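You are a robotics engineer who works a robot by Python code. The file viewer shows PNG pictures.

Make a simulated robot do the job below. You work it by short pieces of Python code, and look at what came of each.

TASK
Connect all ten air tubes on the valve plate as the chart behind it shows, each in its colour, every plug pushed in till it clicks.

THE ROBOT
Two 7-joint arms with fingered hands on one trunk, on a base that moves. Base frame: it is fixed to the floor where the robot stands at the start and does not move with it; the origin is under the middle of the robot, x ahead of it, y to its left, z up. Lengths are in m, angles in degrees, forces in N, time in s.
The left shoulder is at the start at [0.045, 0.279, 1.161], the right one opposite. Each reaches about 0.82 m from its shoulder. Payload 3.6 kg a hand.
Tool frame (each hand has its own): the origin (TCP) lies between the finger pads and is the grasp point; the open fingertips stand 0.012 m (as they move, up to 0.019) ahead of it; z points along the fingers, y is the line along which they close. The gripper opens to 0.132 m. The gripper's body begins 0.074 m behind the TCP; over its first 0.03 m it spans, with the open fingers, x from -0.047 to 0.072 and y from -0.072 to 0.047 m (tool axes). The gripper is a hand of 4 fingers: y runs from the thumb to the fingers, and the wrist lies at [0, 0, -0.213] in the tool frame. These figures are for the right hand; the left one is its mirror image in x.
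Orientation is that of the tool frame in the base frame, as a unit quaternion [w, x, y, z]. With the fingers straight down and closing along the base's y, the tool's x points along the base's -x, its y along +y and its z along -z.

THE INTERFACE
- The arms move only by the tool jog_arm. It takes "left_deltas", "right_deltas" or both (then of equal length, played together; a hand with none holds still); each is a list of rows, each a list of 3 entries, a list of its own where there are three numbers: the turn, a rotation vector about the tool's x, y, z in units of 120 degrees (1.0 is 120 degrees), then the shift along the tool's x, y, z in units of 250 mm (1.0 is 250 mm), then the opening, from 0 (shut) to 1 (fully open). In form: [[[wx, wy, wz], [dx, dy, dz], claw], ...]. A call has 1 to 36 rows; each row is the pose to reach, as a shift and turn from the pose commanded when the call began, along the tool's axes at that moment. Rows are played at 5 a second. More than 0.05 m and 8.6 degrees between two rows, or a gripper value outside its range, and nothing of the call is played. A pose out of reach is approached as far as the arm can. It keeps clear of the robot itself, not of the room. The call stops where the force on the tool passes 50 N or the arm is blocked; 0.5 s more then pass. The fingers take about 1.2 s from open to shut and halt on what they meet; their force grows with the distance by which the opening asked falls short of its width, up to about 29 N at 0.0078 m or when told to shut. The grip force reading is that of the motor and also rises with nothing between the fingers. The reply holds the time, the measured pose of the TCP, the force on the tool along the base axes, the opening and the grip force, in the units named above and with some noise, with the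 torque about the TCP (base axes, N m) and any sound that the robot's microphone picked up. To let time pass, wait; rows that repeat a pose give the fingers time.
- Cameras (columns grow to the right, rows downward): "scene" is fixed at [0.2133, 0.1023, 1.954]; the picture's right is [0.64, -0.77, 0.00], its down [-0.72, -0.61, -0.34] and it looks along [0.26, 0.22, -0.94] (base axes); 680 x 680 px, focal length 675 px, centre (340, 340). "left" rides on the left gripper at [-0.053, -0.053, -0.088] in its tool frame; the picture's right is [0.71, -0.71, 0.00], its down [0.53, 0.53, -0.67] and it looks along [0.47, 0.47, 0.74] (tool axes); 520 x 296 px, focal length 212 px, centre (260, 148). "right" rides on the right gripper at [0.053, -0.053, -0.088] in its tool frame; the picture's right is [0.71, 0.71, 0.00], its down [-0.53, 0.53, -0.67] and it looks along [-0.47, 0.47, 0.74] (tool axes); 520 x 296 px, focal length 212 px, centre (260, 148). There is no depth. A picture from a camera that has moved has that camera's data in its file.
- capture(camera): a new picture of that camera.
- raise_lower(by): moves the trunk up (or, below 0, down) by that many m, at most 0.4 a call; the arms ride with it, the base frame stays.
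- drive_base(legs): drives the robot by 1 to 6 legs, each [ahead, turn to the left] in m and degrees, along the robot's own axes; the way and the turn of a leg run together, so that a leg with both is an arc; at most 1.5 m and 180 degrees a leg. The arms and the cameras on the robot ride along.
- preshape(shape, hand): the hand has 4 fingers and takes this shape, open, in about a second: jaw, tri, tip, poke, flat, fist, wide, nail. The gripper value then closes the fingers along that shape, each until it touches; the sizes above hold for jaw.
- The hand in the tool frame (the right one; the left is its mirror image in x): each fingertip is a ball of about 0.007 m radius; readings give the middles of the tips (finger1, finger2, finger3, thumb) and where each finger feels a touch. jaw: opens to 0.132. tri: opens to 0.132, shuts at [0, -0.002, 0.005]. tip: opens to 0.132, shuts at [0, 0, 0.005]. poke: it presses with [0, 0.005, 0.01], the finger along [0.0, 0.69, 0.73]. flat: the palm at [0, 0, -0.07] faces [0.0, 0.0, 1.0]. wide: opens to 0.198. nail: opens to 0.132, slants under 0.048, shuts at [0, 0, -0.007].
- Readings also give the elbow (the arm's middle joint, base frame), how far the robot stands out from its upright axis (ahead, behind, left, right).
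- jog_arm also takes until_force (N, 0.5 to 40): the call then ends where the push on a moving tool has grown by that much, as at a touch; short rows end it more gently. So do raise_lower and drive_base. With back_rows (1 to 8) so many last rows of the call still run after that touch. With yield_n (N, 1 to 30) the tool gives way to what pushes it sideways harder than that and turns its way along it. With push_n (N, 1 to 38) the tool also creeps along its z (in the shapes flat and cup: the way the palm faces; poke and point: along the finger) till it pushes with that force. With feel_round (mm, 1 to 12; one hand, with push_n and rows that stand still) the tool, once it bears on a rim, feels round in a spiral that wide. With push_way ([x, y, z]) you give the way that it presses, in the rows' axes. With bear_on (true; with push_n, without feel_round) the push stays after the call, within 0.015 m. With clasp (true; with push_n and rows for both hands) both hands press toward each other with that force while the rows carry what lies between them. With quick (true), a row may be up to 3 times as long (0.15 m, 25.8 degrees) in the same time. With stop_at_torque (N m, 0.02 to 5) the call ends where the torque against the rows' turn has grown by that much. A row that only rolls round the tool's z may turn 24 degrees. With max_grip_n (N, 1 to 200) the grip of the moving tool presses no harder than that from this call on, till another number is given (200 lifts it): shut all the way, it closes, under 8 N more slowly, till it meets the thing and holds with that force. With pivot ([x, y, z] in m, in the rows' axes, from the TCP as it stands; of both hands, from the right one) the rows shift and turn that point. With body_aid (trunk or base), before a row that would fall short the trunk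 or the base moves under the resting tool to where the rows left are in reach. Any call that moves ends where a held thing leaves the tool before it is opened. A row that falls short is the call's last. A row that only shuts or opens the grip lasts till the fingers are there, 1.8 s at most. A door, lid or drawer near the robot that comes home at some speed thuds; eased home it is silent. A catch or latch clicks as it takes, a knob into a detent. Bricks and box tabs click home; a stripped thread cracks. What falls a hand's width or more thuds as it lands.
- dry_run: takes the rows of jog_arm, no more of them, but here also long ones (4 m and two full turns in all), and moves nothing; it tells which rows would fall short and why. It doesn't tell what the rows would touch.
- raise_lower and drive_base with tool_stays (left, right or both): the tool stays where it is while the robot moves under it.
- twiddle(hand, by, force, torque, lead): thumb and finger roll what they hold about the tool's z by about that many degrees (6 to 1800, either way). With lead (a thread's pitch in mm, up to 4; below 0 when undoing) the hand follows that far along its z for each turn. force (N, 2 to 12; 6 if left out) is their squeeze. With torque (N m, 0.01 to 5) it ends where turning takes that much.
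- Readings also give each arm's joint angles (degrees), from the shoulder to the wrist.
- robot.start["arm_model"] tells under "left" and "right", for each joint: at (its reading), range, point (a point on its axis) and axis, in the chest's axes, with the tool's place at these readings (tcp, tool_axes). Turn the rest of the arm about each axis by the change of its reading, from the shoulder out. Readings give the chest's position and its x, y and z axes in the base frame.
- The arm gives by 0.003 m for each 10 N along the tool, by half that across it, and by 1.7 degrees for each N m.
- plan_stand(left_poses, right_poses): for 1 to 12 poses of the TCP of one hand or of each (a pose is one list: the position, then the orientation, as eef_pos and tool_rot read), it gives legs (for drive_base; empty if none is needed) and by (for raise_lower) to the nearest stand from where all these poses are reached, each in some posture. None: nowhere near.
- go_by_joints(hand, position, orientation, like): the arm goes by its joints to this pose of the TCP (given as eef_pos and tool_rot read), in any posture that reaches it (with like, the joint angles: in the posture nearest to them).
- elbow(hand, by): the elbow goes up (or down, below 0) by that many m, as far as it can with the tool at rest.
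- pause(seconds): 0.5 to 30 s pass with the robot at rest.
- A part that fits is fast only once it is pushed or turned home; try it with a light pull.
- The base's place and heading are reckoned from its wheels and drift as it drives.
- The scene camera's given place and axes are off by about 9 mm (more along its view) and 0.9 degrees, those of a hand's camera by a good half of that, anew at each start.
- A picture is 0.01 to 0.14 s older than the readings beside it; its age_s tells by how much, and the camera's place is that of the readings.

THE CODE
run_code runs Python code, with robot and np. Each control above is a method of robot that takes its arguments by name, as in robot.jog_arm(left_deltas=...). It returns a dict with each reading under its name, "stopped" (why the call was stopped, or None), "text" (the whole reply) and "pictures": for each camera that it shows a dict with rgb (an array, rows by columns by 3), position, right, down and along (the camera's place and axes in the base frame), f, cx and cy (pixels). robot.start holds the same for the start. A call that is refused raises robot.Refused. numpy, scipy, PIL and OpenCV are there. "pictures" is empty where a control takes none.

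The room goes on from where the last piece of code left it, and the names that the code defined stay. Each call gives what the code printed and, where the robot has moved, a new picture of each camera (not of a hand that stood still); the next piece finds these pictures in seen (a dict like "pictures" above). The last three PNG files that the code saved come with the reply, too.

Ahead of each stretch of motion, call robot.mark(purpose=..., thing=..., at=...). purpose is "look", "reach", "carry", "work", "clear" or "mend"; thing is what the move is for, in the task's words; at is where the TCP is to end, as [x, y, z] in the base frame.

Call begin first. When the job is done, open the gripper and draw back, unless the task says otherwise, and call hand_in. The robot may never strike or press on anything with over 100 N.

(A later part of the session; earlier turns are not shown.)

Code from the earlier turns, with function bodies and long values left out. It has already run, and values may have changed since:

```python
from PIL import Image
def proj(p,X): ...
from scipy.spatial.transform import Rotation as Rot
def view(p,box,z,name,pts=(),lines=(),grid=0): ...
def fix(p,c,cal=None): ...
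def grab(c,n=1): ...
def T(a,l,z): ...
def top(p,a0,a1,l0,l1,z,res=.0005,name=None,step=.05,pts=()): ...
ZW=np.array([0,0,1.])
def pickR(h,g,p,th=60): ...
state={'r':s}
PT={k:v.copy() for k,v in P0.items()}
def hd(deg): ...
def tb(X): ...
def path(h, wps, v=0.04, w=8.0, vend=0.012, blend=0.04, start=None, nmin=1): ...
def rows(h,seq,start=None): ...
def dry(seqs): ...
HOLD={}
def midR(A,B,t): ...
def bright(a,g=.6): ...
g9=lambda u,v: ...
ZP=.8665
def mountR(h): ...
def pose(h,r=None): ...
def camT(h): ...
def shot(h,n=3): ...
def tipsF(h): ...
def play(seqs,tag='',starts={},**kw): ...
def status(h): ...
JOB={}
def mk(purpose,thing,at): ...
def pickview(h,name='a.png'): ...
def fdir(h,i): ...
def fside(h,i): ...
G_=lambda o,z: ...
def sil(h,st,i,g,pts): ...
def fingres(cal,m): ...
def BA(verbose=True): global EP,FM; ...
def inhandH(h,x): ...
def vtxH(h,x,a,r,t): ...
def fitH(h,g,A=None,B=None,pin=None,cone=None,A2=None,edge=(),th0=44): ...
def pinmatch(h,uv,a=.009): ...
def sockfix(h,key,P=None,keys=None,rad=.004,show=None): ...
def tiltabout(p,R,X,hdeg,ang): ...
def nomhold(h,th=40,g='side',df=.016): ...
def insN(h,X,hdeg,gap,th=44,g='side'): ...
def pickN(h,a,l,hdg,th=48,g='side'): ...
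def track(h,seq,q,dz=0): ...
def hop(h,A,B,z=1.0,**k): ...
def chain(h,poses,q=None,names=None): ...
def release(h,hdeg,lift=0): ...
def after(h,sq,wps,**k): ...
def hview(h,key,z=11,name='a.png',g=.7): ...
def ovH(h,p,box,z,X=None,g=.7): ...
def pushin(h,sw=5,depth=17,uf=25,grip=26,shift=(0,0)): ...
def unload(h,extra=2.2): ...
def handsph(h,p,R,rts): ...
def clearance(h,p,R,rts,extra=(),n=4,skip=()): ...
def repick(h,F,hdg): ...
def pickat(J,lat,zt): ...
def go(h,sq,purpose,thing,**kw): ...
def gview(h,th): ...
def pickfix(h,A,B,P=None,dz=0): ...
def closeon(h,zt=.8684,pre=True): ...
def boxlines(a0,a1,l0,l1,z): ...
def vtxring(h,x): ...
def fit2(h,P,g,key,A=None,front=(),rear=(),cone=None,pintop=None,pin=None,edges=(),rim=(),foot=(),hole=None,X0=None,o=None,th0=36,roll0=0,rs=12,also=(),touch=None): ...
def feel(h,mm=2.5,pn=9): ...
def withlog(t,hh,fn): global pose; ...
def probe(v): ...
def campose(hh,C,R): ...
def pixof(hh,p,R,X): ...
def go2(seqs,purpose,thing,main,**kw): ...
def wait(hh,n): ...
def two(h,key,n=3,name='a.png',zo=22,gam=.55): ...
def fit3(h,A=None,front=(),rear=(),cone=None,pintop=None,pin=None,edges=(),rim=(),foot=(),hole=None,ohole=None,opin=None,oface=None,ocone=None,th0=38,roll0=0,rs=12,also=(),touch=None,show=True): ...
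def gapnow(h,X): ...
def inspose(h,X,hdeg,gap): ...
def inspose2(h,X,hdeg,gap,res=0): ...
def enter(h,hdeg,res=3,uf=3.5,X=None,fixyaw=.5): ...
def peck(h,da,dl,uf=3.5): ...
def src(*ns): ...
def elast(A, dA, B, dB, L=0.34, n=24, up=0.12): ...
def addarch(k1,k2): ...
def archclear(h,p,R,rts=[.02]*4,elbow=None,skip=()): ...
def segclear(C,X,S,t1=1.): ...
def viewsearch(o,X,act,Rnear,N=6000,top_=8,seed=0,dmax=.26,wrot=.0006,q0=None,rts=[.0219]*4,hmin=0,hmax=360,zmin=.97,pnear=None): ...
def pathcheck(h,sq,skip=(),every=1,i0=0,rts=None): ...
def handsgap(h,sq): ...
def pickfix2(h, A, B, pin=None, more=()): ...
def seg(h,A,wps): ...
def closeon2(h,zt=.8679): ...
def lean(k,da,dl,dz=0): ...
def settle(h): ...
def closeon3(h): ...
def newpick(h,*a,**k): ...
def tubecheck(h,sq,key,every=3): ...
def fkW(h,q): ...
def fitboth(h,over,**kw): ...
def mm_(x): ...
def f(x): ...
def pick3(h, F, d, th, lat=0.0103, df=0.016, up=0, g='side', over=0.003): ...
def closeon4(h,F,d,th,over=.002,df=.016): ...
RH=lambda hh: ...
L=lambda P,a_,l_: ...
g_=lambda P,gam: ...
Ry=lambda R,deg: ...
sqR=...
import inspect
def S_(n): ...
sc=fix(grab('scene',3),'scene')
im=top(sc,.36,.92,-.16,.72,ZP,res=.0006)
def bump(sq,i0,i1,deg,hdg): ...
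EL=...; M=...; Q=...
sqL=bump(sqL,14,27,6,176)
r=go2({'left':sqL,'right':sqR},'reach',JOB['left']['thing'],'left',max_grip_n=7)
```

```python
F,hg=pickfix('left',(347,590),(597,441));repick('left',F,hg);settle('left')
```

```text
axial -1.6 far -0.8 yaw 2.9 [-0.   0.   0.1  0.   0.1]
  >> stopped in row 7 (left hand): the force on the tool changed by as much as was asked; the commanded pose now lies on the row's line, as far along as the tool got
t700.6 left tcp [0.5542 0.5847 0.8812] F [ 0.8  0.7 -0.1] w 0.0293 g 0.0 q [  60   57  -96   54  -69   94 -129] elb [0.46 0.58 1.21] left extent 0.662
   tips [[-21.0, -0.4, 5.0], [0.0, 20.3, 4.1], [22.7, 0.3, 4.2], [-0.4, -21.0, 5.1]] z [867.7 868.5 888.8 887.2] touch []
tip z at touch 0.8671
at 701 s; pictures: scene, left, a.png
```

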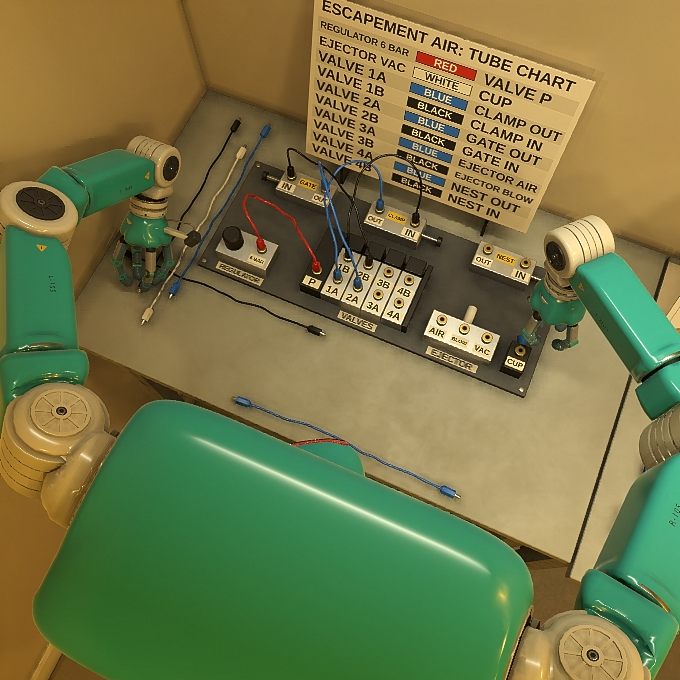

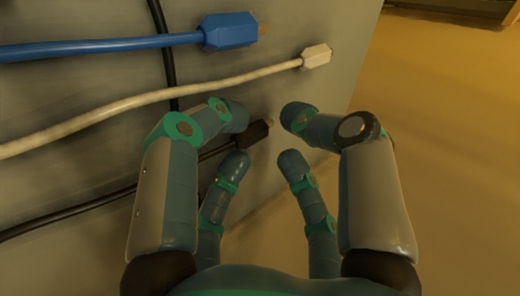

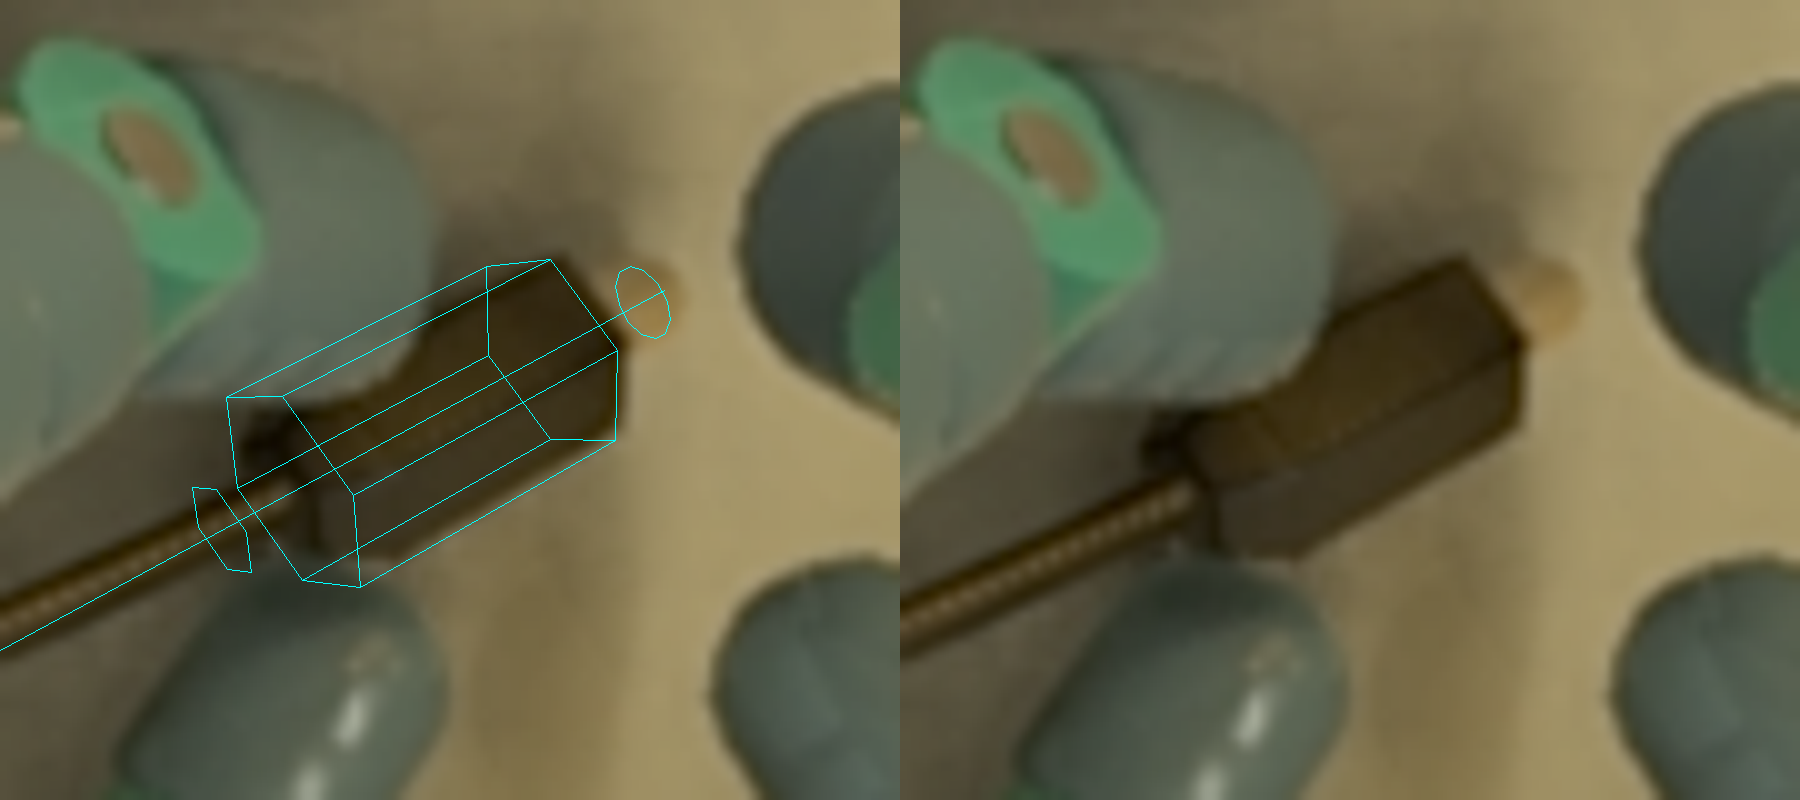

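```python
F,hg=pickfix('left',(375,573),(624,429));repick('left',F,hg);r=closeon3('left')
```

```text
axial 0.6 far -0.5 yaw 0.3 [ 0.1 -0.  -0.1 -0.   0. ]
t712.6 left tcp [0.5545 0.585  0.8793] F [0.6 0.2 1.2] w 0.0205 g 7.1 q [  60   57  -96   54  -69   94 -128] elb [0.46 0.58 1.21] left extent 0.663
   tips [[-14.2, 0.4, 2.7], [0.8, 14.5, 4.0], [7.0, 0.5, 0.7], [0.3, -10.5, 1.1]] z [870.4 869.9 881.9 883.5] touch [[-13, 4, 7], [-4, 12, 7], None, None]
at 714 s; pictures: scene, left, a.png
```

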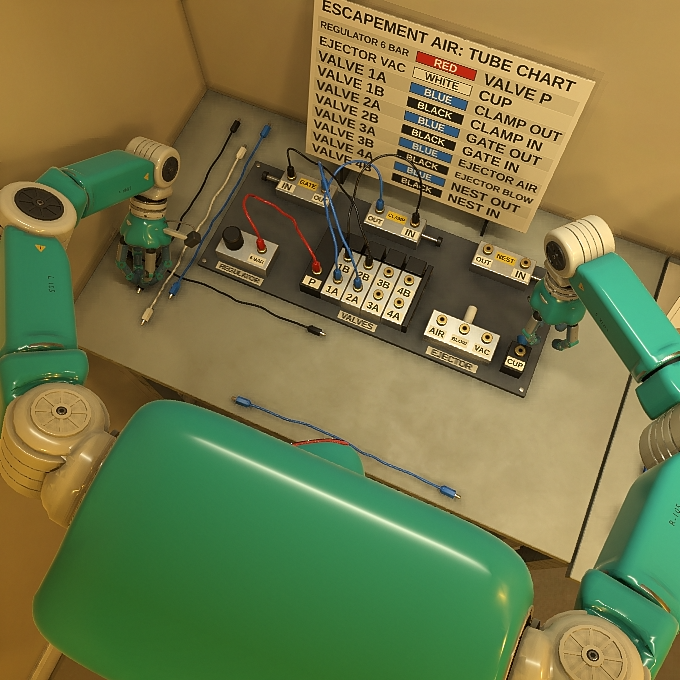

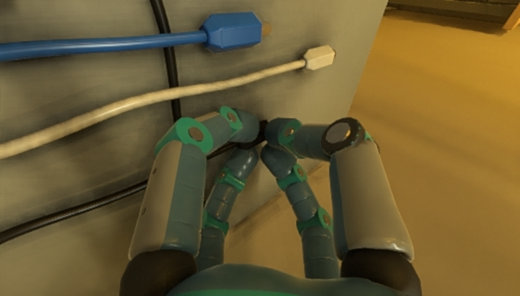

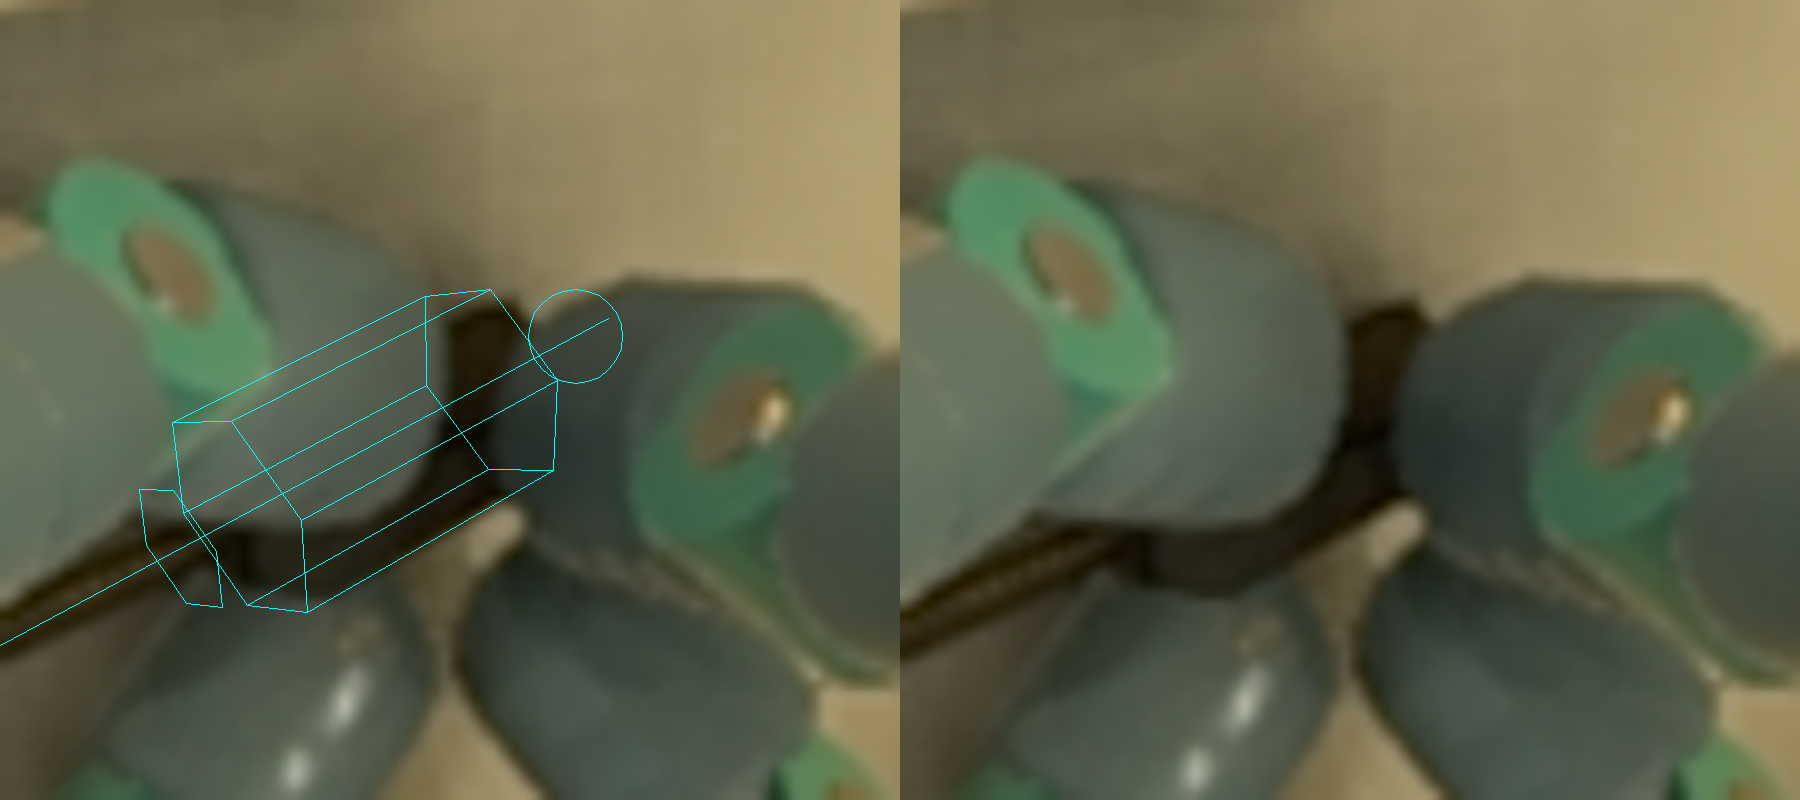

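```python
h='left';HOLD[h]=nomhold(h,35);HOLD[h]['x'][4]=0
p0,R0=pose(h);print(JOB[h]['hdg'])
PR=lambda hg,th=42:pickR(h,'side',hd(hg),th)
pB,RB=inspose2(h,PT['BLOW'],185,.008,3);print(tb(pB))
wps=[(p0+T(-.008,-.008,.026),PR(178),0),(T(.50,.52,.92),PR(170,40),0),(T(.455,.42,.925),PR(182,38),0),(T(.45,.28,.93),PR(225,36),0),(T(.46,.10,.935),PR(255,36),0),(T(.48,-.07,.94),PR(255,30),0)]
sq=path(h,wps,v=.035,blend=.06)
Q,E,EL,M=track(h,sq,np.array(state['r']['left_joint angles']))
for i,(p,R,w) in enumerate(sq): print(i,tb(p).round(3),Q[i].round(),M[i].min().round(),EL[i].round(3),E[i].round(4))
pathcheck(h,sq,i0=2);handsgap(h,sq);dry({h:sq})
```

```text
183.22289278662268
[0.6686 0.0282 0.9366]
0 [0.546 0.576 0.899] [  62.   60.  -97.   64.  -71.   94. -126.] 21.0 [0.455 0.596 1.228] 0.0
1 [0.526 0.552 0.912] [  64.   65.  -97.   78.  -73.   92. -120.] 23.0 [0.446 0.609 1.247] 0.0
2 [0.505 0.525 0.918] [  65.   67.  -97.   89.  -74.   89. -113.] 26.0 [0.44  0.615 1.256] 0.0
3 [0.488 0.494 0.921] [  65.   68.  -97.   96.  -74.   87. -106.] 28.0 [0.438 0.617 1.26 ] 0.0
4 [0.474 0.463 0.923] [ 65.  68. -97. 101. -73.  84. -98.] 31.0 [0.439 0.616 1.26 ] 0.0
5 [0.461 0.43  0.924] [ 65.  67. -96. 106. -72.  80. -89.] 35.0 [0.441 0.615 1.258] 0.0
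6 [0.454 0.399 0.926] [ 65.  66. -96. 109. -70.  76. -81.] 35.0 [0.443 0.612 1.256] 0.0
7 [0.453 0.373 0.927] [ 65.  66. -96. 111. -68.  71. -73.] 33.0 [0.444 0.611 1.255] 0.0
8 [0.452 0.347 0.928] [ 65.  65. -95. 113. -67.  66. -64.] 31.0 [0.445 0.61  1.253] 0.0
9 [0.451 0.321 0.929] [ 65.  65. -95. 115. -68.  60. -55.] 29.0 [0.447 0.608 1.251] 0.0
10 [0.451 0.295 0.929] [ 64.  64. -95. 118. -70.  54. -45.] 26.0 [0.449 0.606 1.247] 0.0
11 [0.451 0.262 0.93 ] [ 64.  62. -94. 121. -75.  48. -32.] 23.0 [0.457 0.597 1.241] 0.0
12 [0.453 0.227 0.931] [ 65.  58. -94. 122. -80.  44. -19.] 22.0 [0.47  0.581 1.232] 0.0
13 [0.455 0.192 0.932] [ 65.  53. -94. 122. -88.  40.  -5.] 22.0 [0.484 0.562 1.223] 0.0
14 [0.457 0.157 0.933] [ 66.  48. -94. 122. -97.  38.  11.] 22.0 [0.496 0.54  1.213] 0.0
15 [0.459 0.123 0.934] [  66.   42.  -93.  122. -107.   38.   27.] 22.0 [0.508 0.514 1.203] 0.0
16 [0.462 0.088 0.935] [  67.   36.  -92.  119. -112.   40.   38.] 25.0 [0.52  0.482 1.195] 0.0
17 [0.465 0.053 0.936] [  70.   30.  -92.  115. -112.   42.   41.] 29.0 [0.531 0.445 1.194] 0.0
18 [0.47  0.019 0.937] [  72.   23.  -91.  109. -111.   43.   43.] 35.0 [0.538 0.407 1.195] 0.0
19 [ 0.473 -0.014  0.938] [  74.   17.  -91.  103. -108.   44.   43.] 40.0 [0.54  0.371 1.198] 0.0
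20 [ 0.476 -0.039  0.939] [  76.   12.  -90.   98. -106.   45.   42.] 35.0 [0.539 0.343 1.2  ] 0.0
21 [ 0.479 -0.058  0.94 ] [  77.    9.  -90.   93. -104.   45.   41.] 32.0 [0.537 0.323 1.202] 0.0
22 [ 0.48 -0.07  0.94] [  78.    6.  -90.   90. -103.   46.   40.] 29.0 [0.535 0.31  1.203] 0.0
left 23 rows; err 0.0000 margin 21 elbow l 0.31..0.62 [(41.0, 'table', 'f2.0.0', 2), (50, 'REG-P', 'palm', 3), (67.0, 'knob', 'palm', 2), (83.1, 'reg', 'palm', 2), (123.0, 'plate', 'f1.2.0', 22), (124, 'A1-CO', 'cam', 10)]
other hand 0.093
every row is in reach
left fingertips at the last pose, as now bent (base frame): [[0.491, 0.082, 0.934], [0.472, 0.081, 0.933], [0.477, 0.07, 0.944], [0.489, 0.068, 0.945]]
at 716 s; pictures: scene
```

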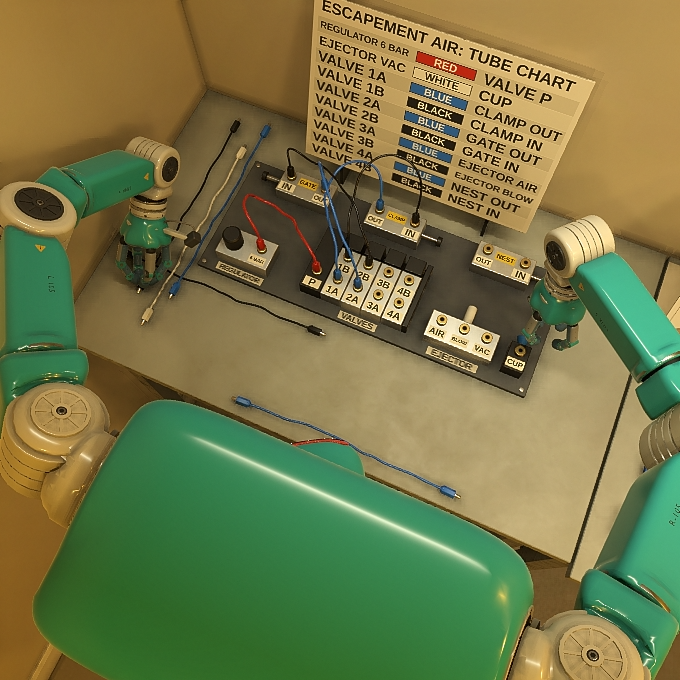

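```python
q0=np.array(state['r']['left_joint angles'])
res=[]
for th in(42,48,54):
  for hg in(150,160,170):
    wps=[(p0+T(-.004,-.012,.022),PR(176,44),0),(T(.515,.52,.912),PR(hg+4,th),0),(T(.47,.42,.918),PR(hg+8,th),0),(T(.46,.28,.925),PR(205,th-4),0),(T(.46,.10,.935),PR(245,40),0),(T(.48,-.07,.94),PR(250,30),0)]
    sq=path(h,wps,v=.035,blend=.06);Q,E,EL,M=track(h,sq,q0);print(th,hg,EL[:12,1].round(3));pathcheck(h,sq,i0=2)
```

```text
42 150 [0.585 0.59  0.595 0.595 0.59  0.584 0.575 0.57  0.568 0.567 0.567 0.568]
left 25 rows; err 0.0000 margin 19 elbow l 0.30..0.59 [(17, 'REG-P', 'palm', 3), (30.5, 'table', 'f2.0.0', 2), (46.6, 'knob', 'palm', 3), (61.4, 'reg', 'palm', 2), (63.4, 'plate', 'f2.2.0', 3), (86, 'A1-CO', 'palm', 8)]
42 160 [0.586 0.594 0.599 0.597 0.593 0.587 0.581 0.578 0.575 0.572 0.568 0.56 ]
left 23 rows; err 0.0000 margin 19 elbow l 0.31..0.60 [(20, 'REG-P', 'palm', 3), (33.6, 'table', 'f2.0.0', 2), (47.8, 'knob', 'palm', 2), (65.2, 'reg', 'palm', 2), (94, 'A1-CO', 'palm', 7), (114.2, 'valve', 'palm', 8)]
42 170 [0.586 0.597 0.603 0.604 0.601 0.596 0.591 0.585 0.579 0.571 0.562 0.552]
left 22 rows; err 0.0000 margin 19 elbow l 0.31..0.60 [(27, 'REG-P', 'palm', 4), (34.1, 'table', 'f2.0.0', 2), (51.7, 'knob', 'palm', 2), (67.5, 'reg', 'palm', 2), (100, 'A1-CO', 'palm', 8), (114.4, 'plate', 'f1.2.0', 8)]
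48 150 [0.585 0.586 0.585 0.581 0.576 0.569 0.561 0.556 0.555 0.556 0.558 0.56 ]
left 25 rows; err 0.0000 margin 16 elbow l 0.30..0.59 [(0, 'REG-P', 'palm', 3), (30.2, 'table', 'f1.1.0', 2), (37.5, 'knob', 'palm', 3), (55.5, 'reg', 'palm', 2), (67, 'A1-CO', 'palm', 8), (96, 'A2-GO', 'palm', 8)]
48 160 [0.585 0.588 0.586 0.583 0.579 0.573 0.568 0.566 0.565 0.565 0.563 0.557]
left 23 rows; err 0.0000 margin 17 elbow l 0.30..0.59 [(1, 'REG-P', 'palm', 3), (32.9, 'table', 'f1.1.0', 2), (40.1, 'knob', 'palm', 2), (56.4, 'reg', 'palm', 2), (78, 'A1-CO', 'palm', 7), (104.2, 'valve', 'palm', 8)]
48 170 [0.585 0.589 0.591 0.591 0.588 0.584 0.58  0.576 0.571 0.566 0.559 0.551]
left 22 rows; err 0.0000 margin 18 elbow l 0.30..0.59 [(8, 'REG-P', 'palm', 4), (33.4, 'table', 'f1.1.0', 2), (43.0, 'knob', 'palm', 3), (58.7, 'reg', 'palm', 2), (85, 'A1-CO', 'palm', 8), (106.7, 'valve', 'palm', 8)]
54 150 [0.584 0.582 0.577 0.568 0.561 0.555 0.547 0.541 0.541 0.543 0.546 0.55 ]
left 25 rows; err 0.0000 margin 12 elbow l 0.30..0.58 [(-15, 'REG-P', 'palm', 4), (27.3, 'knob', 'palm', 3), (28.6, 'table', 'f1.1.0', 2), (47.2, 'reg', 'palm', 3), (50, 'A1-CO', 'palm', 8), (81, 'A2-GO', 'palm', 8)]
54 160 [0.584 0.581 0.574 0.568 0.565 0.56  0.555 0.554 0.554 0.556 0.556 0.554]
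left 23 rows; err 0.0000 margin 12 elbow l 0.30..0.58 [(-15, 'REG-P', 'palm', 3), (27.5, 'knob', 'palm', 3), (30.8, 'table', 'f1.1.0', 2), (47.9, 'reg', 'palm', 2), (64, 'A1-CO', 'palm', 7), (71.1, 'REG', 'palm', 5)]
54 170 [0.584 0.581 0.577 0.576 0.575 0.571 0.568 0.565 0.562 0.559 0.555 0.548]
left 22 rows; err 0.0000 margin 13 elbow l 0.30..0.58 [(-9, 'REG-P', 'palm', 4), (31.1, 'knob', 'palm', 3), (31.6, 'table', 'f1.1.0', 2), (49.9, 'reg', 'palm', 2), (71, 'A1-CO', 'palm', 9), (72.0, 'REG', 'palm', 5)]
at 716 s; pictures: none, as the robot has not moved
```

```python
wps=[(p0+T(-.005,-.010,.024),PR(177,44),0),(T(.512,.522,.914),PR(169,44),0),(T(.465,.42,.92),PR(174,44),0),(T(.455,.28,.925),PR(207,41),0),(T(.455,.17,.93),PR(235,40),0)]
sq=path(h,wps,v=.035,blend=.06);pathcheck(h,sq,i0=2)
r=go(h,sq,'carry',JOB[h]['thing'],max_grip_n=9)
sc=fix(grab('scene',3),'scene');im=top(sc,.36,.92,-.16,.72,ZP,res=.0006);Image.fromarray(bright(im,.8)).save('a.png')
```

```text
left 16 rows; err 0.0000 margin 19 elbow l 0.54..0.60 [(21, 'REG-P', 'palm', 4), (35.7, 'table', 'f1.0.0', 2), (51.0, 'knob', 'palm', 2), (66.9, 'reg', 'palm', 2), (97, 'A1-CO', 'palm', 8), (115.8, 'valve', 'palm', 8)]
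rows 16 err 0.0 margins [104.  71.  50.  27.  86.  20.  45.] elbow l 0.542 0.6
t721.9 left tcp [0.456  0.1693 0.9317] F [-0.2 -0.2 -0.5] w 0.0198 g 8.9 q [ 67  49 -95 118 -78  39 -16] elb [0.49 0.54 1.22] left extent 0.615
   tips [[-12.8, 0.0, 4.0], [0.8, 14.5, 4.0], [4.6, 0.2, 0.1], [0.2, -9.2, 1.2]] z [922.9 922.4 933.7 935.2] touch [[-12, 4, 9], [-4, 13, 8], None, None]
at 723 s; pictures: scene, left, a.png
```

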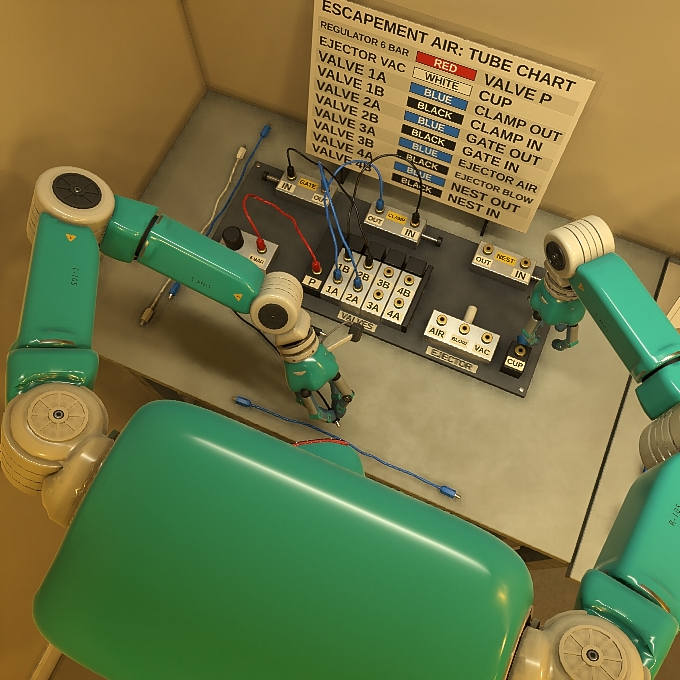

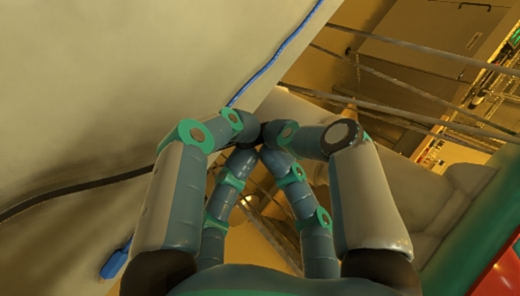

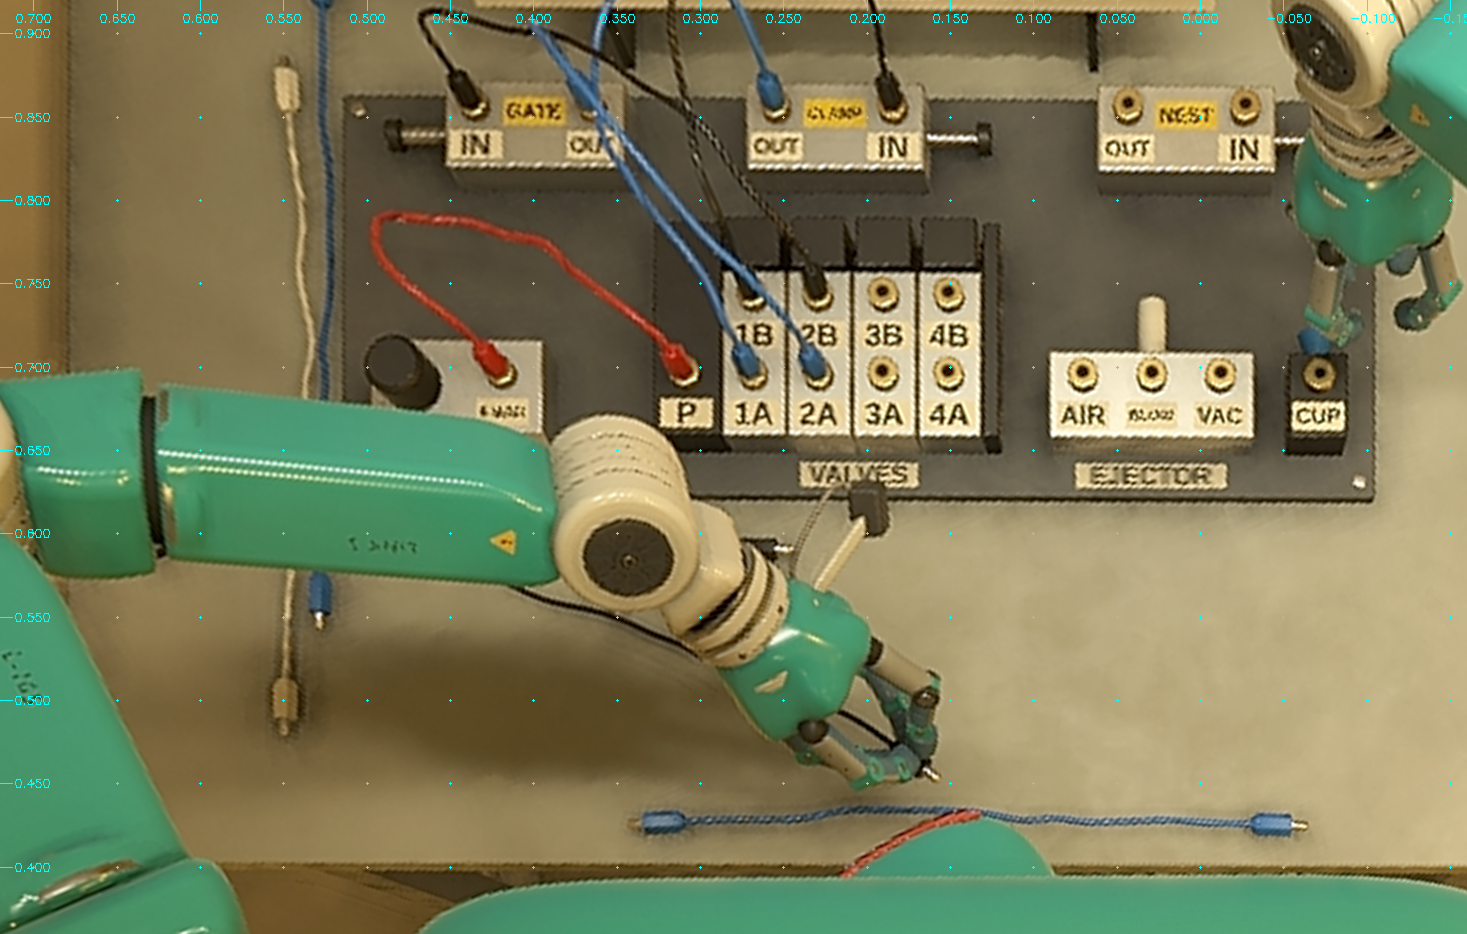

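```python
p0,R0=pose(h);q0=np.array(state['r']['left_joint angles'])
Ra=PR(232,22);pB,RB=inspose2(h,PT['BLOW'],185,.008,3)
wps=[(T(.46,.05,.935),PR(240,36),0),(T(.485,-.10,.945),Ra,0),(T(.58,-.03,.975),midR(Ra,RB,.6),0),(pB+T(-.008,0,.028),RB,0),(pB,RB,0)]
sq=path(h,wps,v=.035,blend=.05)
Q,E,EL,M=track(h,sq,q0)
for i,(p,R,w) in enumerate(sq): print(i,tb(p).round(3),Q[i].round(),M[i].min().round(),EL[i].round(3),E[i].round(4))
pathcheck(h,sq,i0=2);handsgap(h,sq);dry({h:sq})
```

```text
0 [0.457 0.146 0.932] [ 68.  45. -95. 117. -81.  39.  -9.] 27.0 [0.508 0.522 1.214] 0.0
1 [0.458 0.113 0.933] [ 70.  39. -95. 115. -86.  38.  -1.] 29.0 [0.522 0.492 1.21 ] 0.0
2 [0.459 0.078 0.934] [ 72.  33. -94. 112. -89.  39.   7.] 32.0 [0.533 0.458 1.208] 0.0
3 [0.461 0.044 0.936] [ 74.  26. -94. 108. -91.  40.  13.] 36.0 [0.542 0.421 1.209] 0.0
4 [0.467 0.01  0.938] [ 77.  19. -93. 101. -90.  43.  13.] 42.0 [0.547 0.379 1.215] 0.0
5 [ 0.472 -0.023  0.94 ] [ 80.  12. -93.  94. -87.  46.  12.] 35.0 [0.546 0.336 1.221] 0.0
6 [ 0.478 -0.057  0.942] [ 83.   5. -92.  84. -84.  50.   9.] 28.0 [0.539 0.293 1.227] 0.0
7 [ 0.485 -0.09   0.945] [ 86.  -3. -91.  73. -80.  54.   4.] 20.0 [0.524 0.249 1.233] 0.0
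8 [ 0.499 -0.089  0.95 ] [ 90.  -5. -91.  71. -82.  58.   3.] 18.0 [0.52  0.234 1.246] 0.0
9 [ 0.514 -0.079  0.954] [ 92.  -5. -92.  72. -86.  61.   2.] 18.0 [0.52  0.23  1.259] 0.0
10 [ 0.528 -0.068  0.959] [ 94.  -5. -93.  73. -90.  64.   2.] 18.0 [0.519 0.227 1.269] 0.0
11 [ 0.543 -0.057  0.963] [ 96.  -5. -94.  75. -94.  66.   2.] 18.0 [0.519 0.225 1.278] 0.0
12 [ 0.557 -0.047  0.968] [ 97.  -5. -95.  77. -99.  69.   1.] 18.0 [0.518 0.224 1.284] 0.0
13 [ 0.572 -0.036  0.972] [  98.   -5.  -96.   79. -105.   72.    0.] 18.0 [0.518 0.224 1.288] 0.0
14 [ 0.588 -0.024  0.974] [  98.   -5.  -97.   80. -111.   75.   -1.] 18.0 [0.52  0.226 1.287] 0.0
15 [ 0.606 -0.011  0.972] [  97.   -4.  -99.   82. -118.   78.   -2.] 19.0 [0.522 0.231 1.28 ] 0.0
16 [0.625 0.002 0.969] [  95.   -3. -101.   83. -125.   80.   -4.] 20.0 [0.525 0.238 1.271] 0.0
17 [0.642 0.015 0.967] [  93.   -2. -103.   85. -133.   83.   -6.] 21.0 [0.527 0.246 1.261] 0.0
18 [0.656 0.024 0.963] [  90.   -1. -104.   85. -139.   84.   -8.] 22.0 [0.529 0.254 1.249] 0.0
19 [0.665 0.028 0.948] [  87.   -2. -105.   82. -144.   84.   -9.] 20.0 [0.528 0.258 1.231] 0.0
20 [0.669 0.028 0.937] [  85.   -2. -106.   80. -146.   83.  -10.] 18.0 [0.525 0.258 1.221] 0.0
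left 21 rows; err 0.0000 margin 17 elbow l 0.22..0.52 [(17.7, 'BLOW', 'f4.0.0', 20), (23.2, 'ejector', 'f4.1.0', 20), (27.6, 'VAC', 'f4.0.8', 20), (57.6, 'table', 'f2.0.0', 2), (78.3, 'cup', 'f4.0.0', 15), (110.3, 'plate', 'f1.0.2', 10)]
other hand 0.042
left hand would fall short: row 9, 10, 11, 12, 13, 14, 15, 16, 17, 18, 19, 20, 21 (row 9: the arm would meet the robot's body; short by 0.007 m and 4.0 degrees; another posture of the arm reaches the last pose; with body_aid the robot looks for a place from which the rows are in reach)
left fingertips at the last pose, as now bent (base frame): [[0.643, 0.219, 0.94], [0.636, 0.237, 0.941], [0.628, 0.227, 0.933], [0.63, 0.217, 0.93]]
at 725 s; pictures: scene
```

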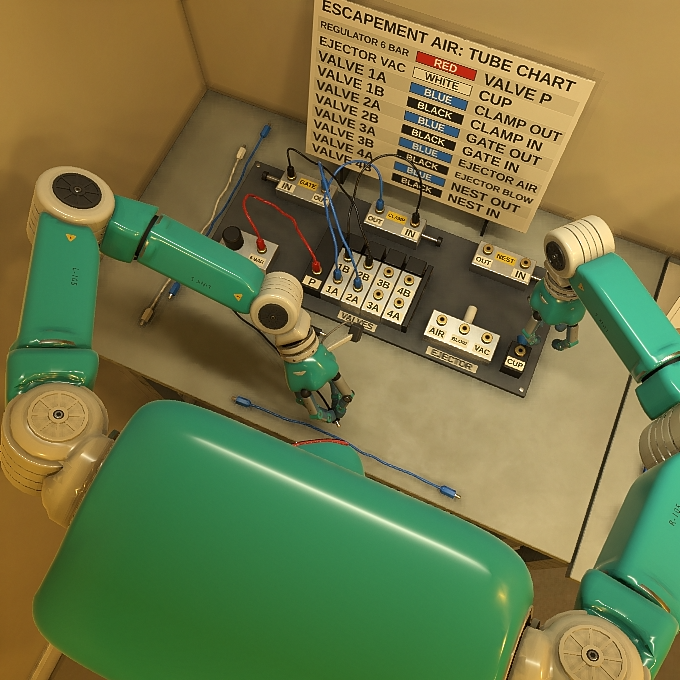

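```python
for hB in(185,175,168):
  for lmin,tha in((-.10,36),(-.08,36)):
    Ra=PR(245,tha);pB,RB=inspose2(h,PT['BLOW'],hB,.008,3)
    wps=[(T(.46,.05,.935),PR(243,38),0),(T(.485,lmin,.945),Ra,0),(T(.585,-.01,.975),midR(Ra,RB,.55),0),(pB+T(-.008,0,.028),RB,0),(pB,RB,0)]
    sq=path(h,wps,v=.035,blend=.05);Q,E,EL,M=track(h,sq,q0);print(hB,lmin,'q2',Q[:,1].min().round(),Q[-1].round(),M.min().round());handsgap(h,sq)
    print(robot.dry_run(left_deltas=rows(h,sq))['text'].split('\n')[0][:200])
```

```text
185 -0.1 q2 -3.0 [  86.   -3. -107.   80. -144.   82.   -9.] 20.0
other hand 0.042
every row is in reach
185 -0.08 q2 -3.0 [  86.   -3. -107.   80. -145.   82.   -9.] 19.0
other hand 0.042
every row is in reach
175 -0.1 q2 2.0 [  88.    2. -110.   87. -149.   76.  -10.] 15.0
other hand 0.047
every row is in reach
175 -0.08 q2 2.0 [  88.    2. -110.   87. -149.   76.  -10.] 15.0
other hand 0.047
every row is in reach
168 -0.1 q2 3.0 [  88.    5. -111.   91. -154.   71.  -12.] 10.0
other hand 0.051
every row is in reach
168 -0.08 q2 5.0 [  88.    5. -111.   91. -154.   71.  -12.] 10.0
other hand 0.051
every row is in reach
at 729 s; pictures: scene
```

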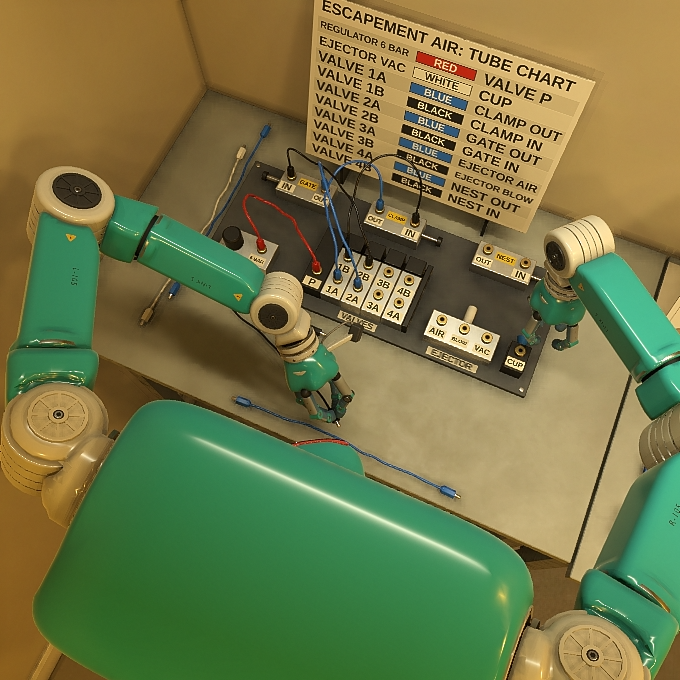

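```python
Ra=PR(245,36);pB,RB=inspose2(h,PT['BLOW'],178,.008,3)
wps=[(T(.46,.05,.935),PR(243,38),0),(T(.485,-.095,.945),Ra,0),(T(.585,-.01,.975),midR(Ra,RB,.55),0),(pB+T(-.008,0,.028),RB,0),(pB,RB,0)]
sq=path(h,wps,v=.035,blend=.05);pathcheck(h,sq,i0=2)
r=go(h,sq,'carry',JOB[h]['thing'],max_grip_n=9)
if r: two(h,'BLOW')
```

```text
left 23 rows; err 0.0000 margin 16 elbow l 0.26..0.52 [(17.7, 'BLOW', 'f4.0.0', 22), (23.2, 'ejector', 'f4.1.0', 22), (30.0, 'VAC', 'f4.0.5', 22), (57.5, 'table', 'f2.0.0', 2), (86.6, 'cup', 'f1.0.0', 15), (112.4, 'plate', 'f1.1.2', 8)]
rows 23 err 0.0 margins [ 73.  23.  37.  27.  17.  36. 154.] elbow l 0.264 0.524
t736.5 left tcp [0.6688 0.0309 0.9357] F [-0.4 -0.4 -0.4] w 0.0198 g 9.3 q [  94   -2 -115   85 -142   74   -4] elb [0.53 0.25 1.26] left extent 0.455
   tips [[-12.8, 0.0, 4.0], [0.8, 14.5, 4.0], [4.6, 0.2, 0.1], [0.2, -9.2, 1.2]] z [940.4 940.9 933.2 929.7] touch [[-11, 4, 9], [-4, 12, 8], None, None]
at 739 s; pictures: scene, left, a.png
```

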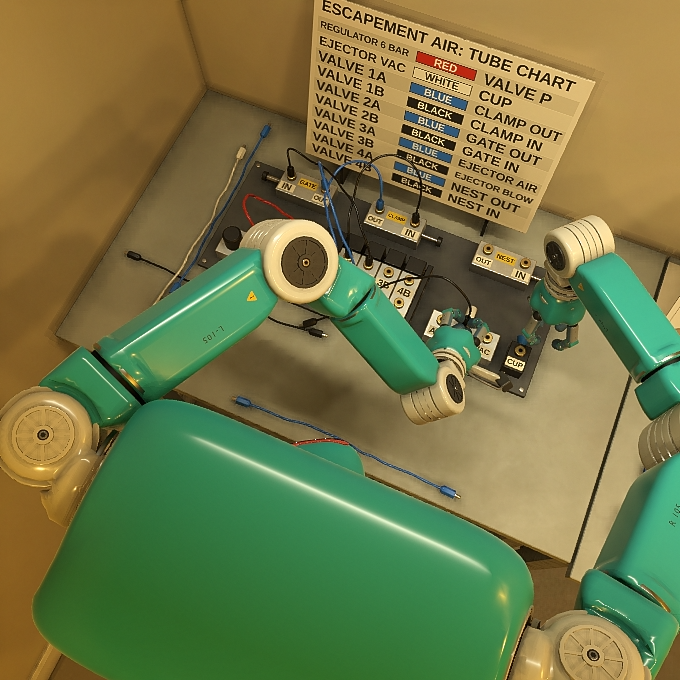

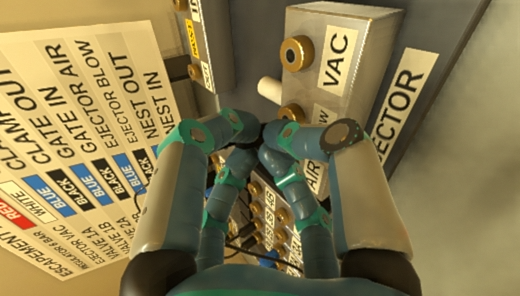

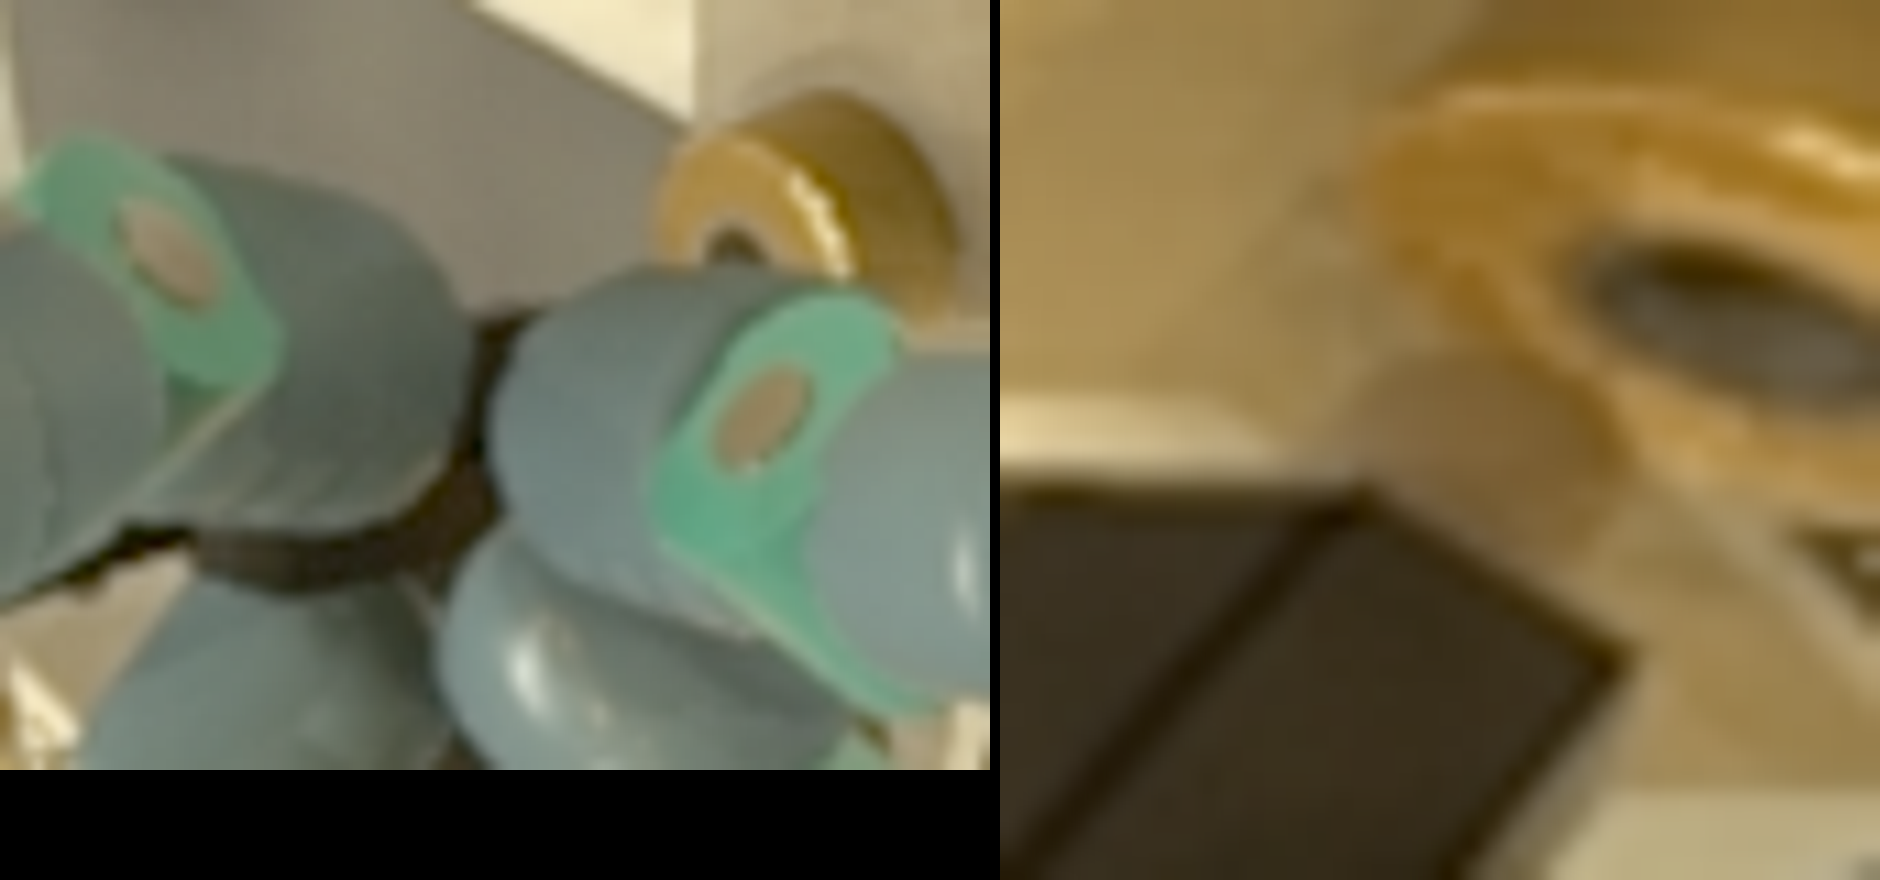

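```python
def two(h,key,n=3,name='a.png',hs=20,gam=.55):
    zo=int(440/hs);o='right' if h=='left' else 'left';P=fix(shot(h,n),h);Po=fix(shot(o,n+1),o);X=PT[key];uv=proj(Po,X+[0,0,.01]).astype(int);bo=(int(uv[0])-hs,int(uv[1])-hs,int(uv[0])+hs,int(uv[1])+hs)
    bx=(218,95,308,165) if h=='left' else (205,88,295,158);JOB[h].update(PP=P,Po=Po,g_=G_(bx[:2],11),go=G_(bo[:2],zo),bx=bx,bo=bo,key=key,zo=zo)
    a=view(dict(rgb=bright(np.asarray(P['rgb']),gam)),bx,11,None);b=view(dict(rgb=bright(np.asarray(Po['rgb']),gam+.15)),bo,zo,None)
    S=np.zeros((max(a.shape[0],b.shape[0]),1000+b.shape[1],3),np.uint8);S[:a.shape[0],:a.shape[1]]=a;S[:b.shape[0],1000:]=b;Image.fromarray(S).save(name)
two(h,'BLOW',hs=40)
Image.fromarray(np.asarray(JOB[h]['Po']['rgb']).astype(np.uint8)).resize((1040,592),Image.BICUBIC).save('b.png')
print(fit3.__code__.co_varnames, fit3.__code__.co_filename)
```

```text
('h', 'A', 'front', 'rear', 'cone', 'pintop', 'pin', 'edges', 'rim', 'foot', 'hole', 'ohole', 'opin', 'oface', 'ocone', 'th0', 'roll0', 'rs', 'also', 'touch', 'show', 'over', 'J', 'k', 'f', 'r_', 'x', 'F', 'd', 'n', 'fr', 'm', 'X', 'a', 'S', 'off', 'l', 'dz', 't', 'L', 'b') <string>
at 742 s; pictures: a.png, b.png
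```

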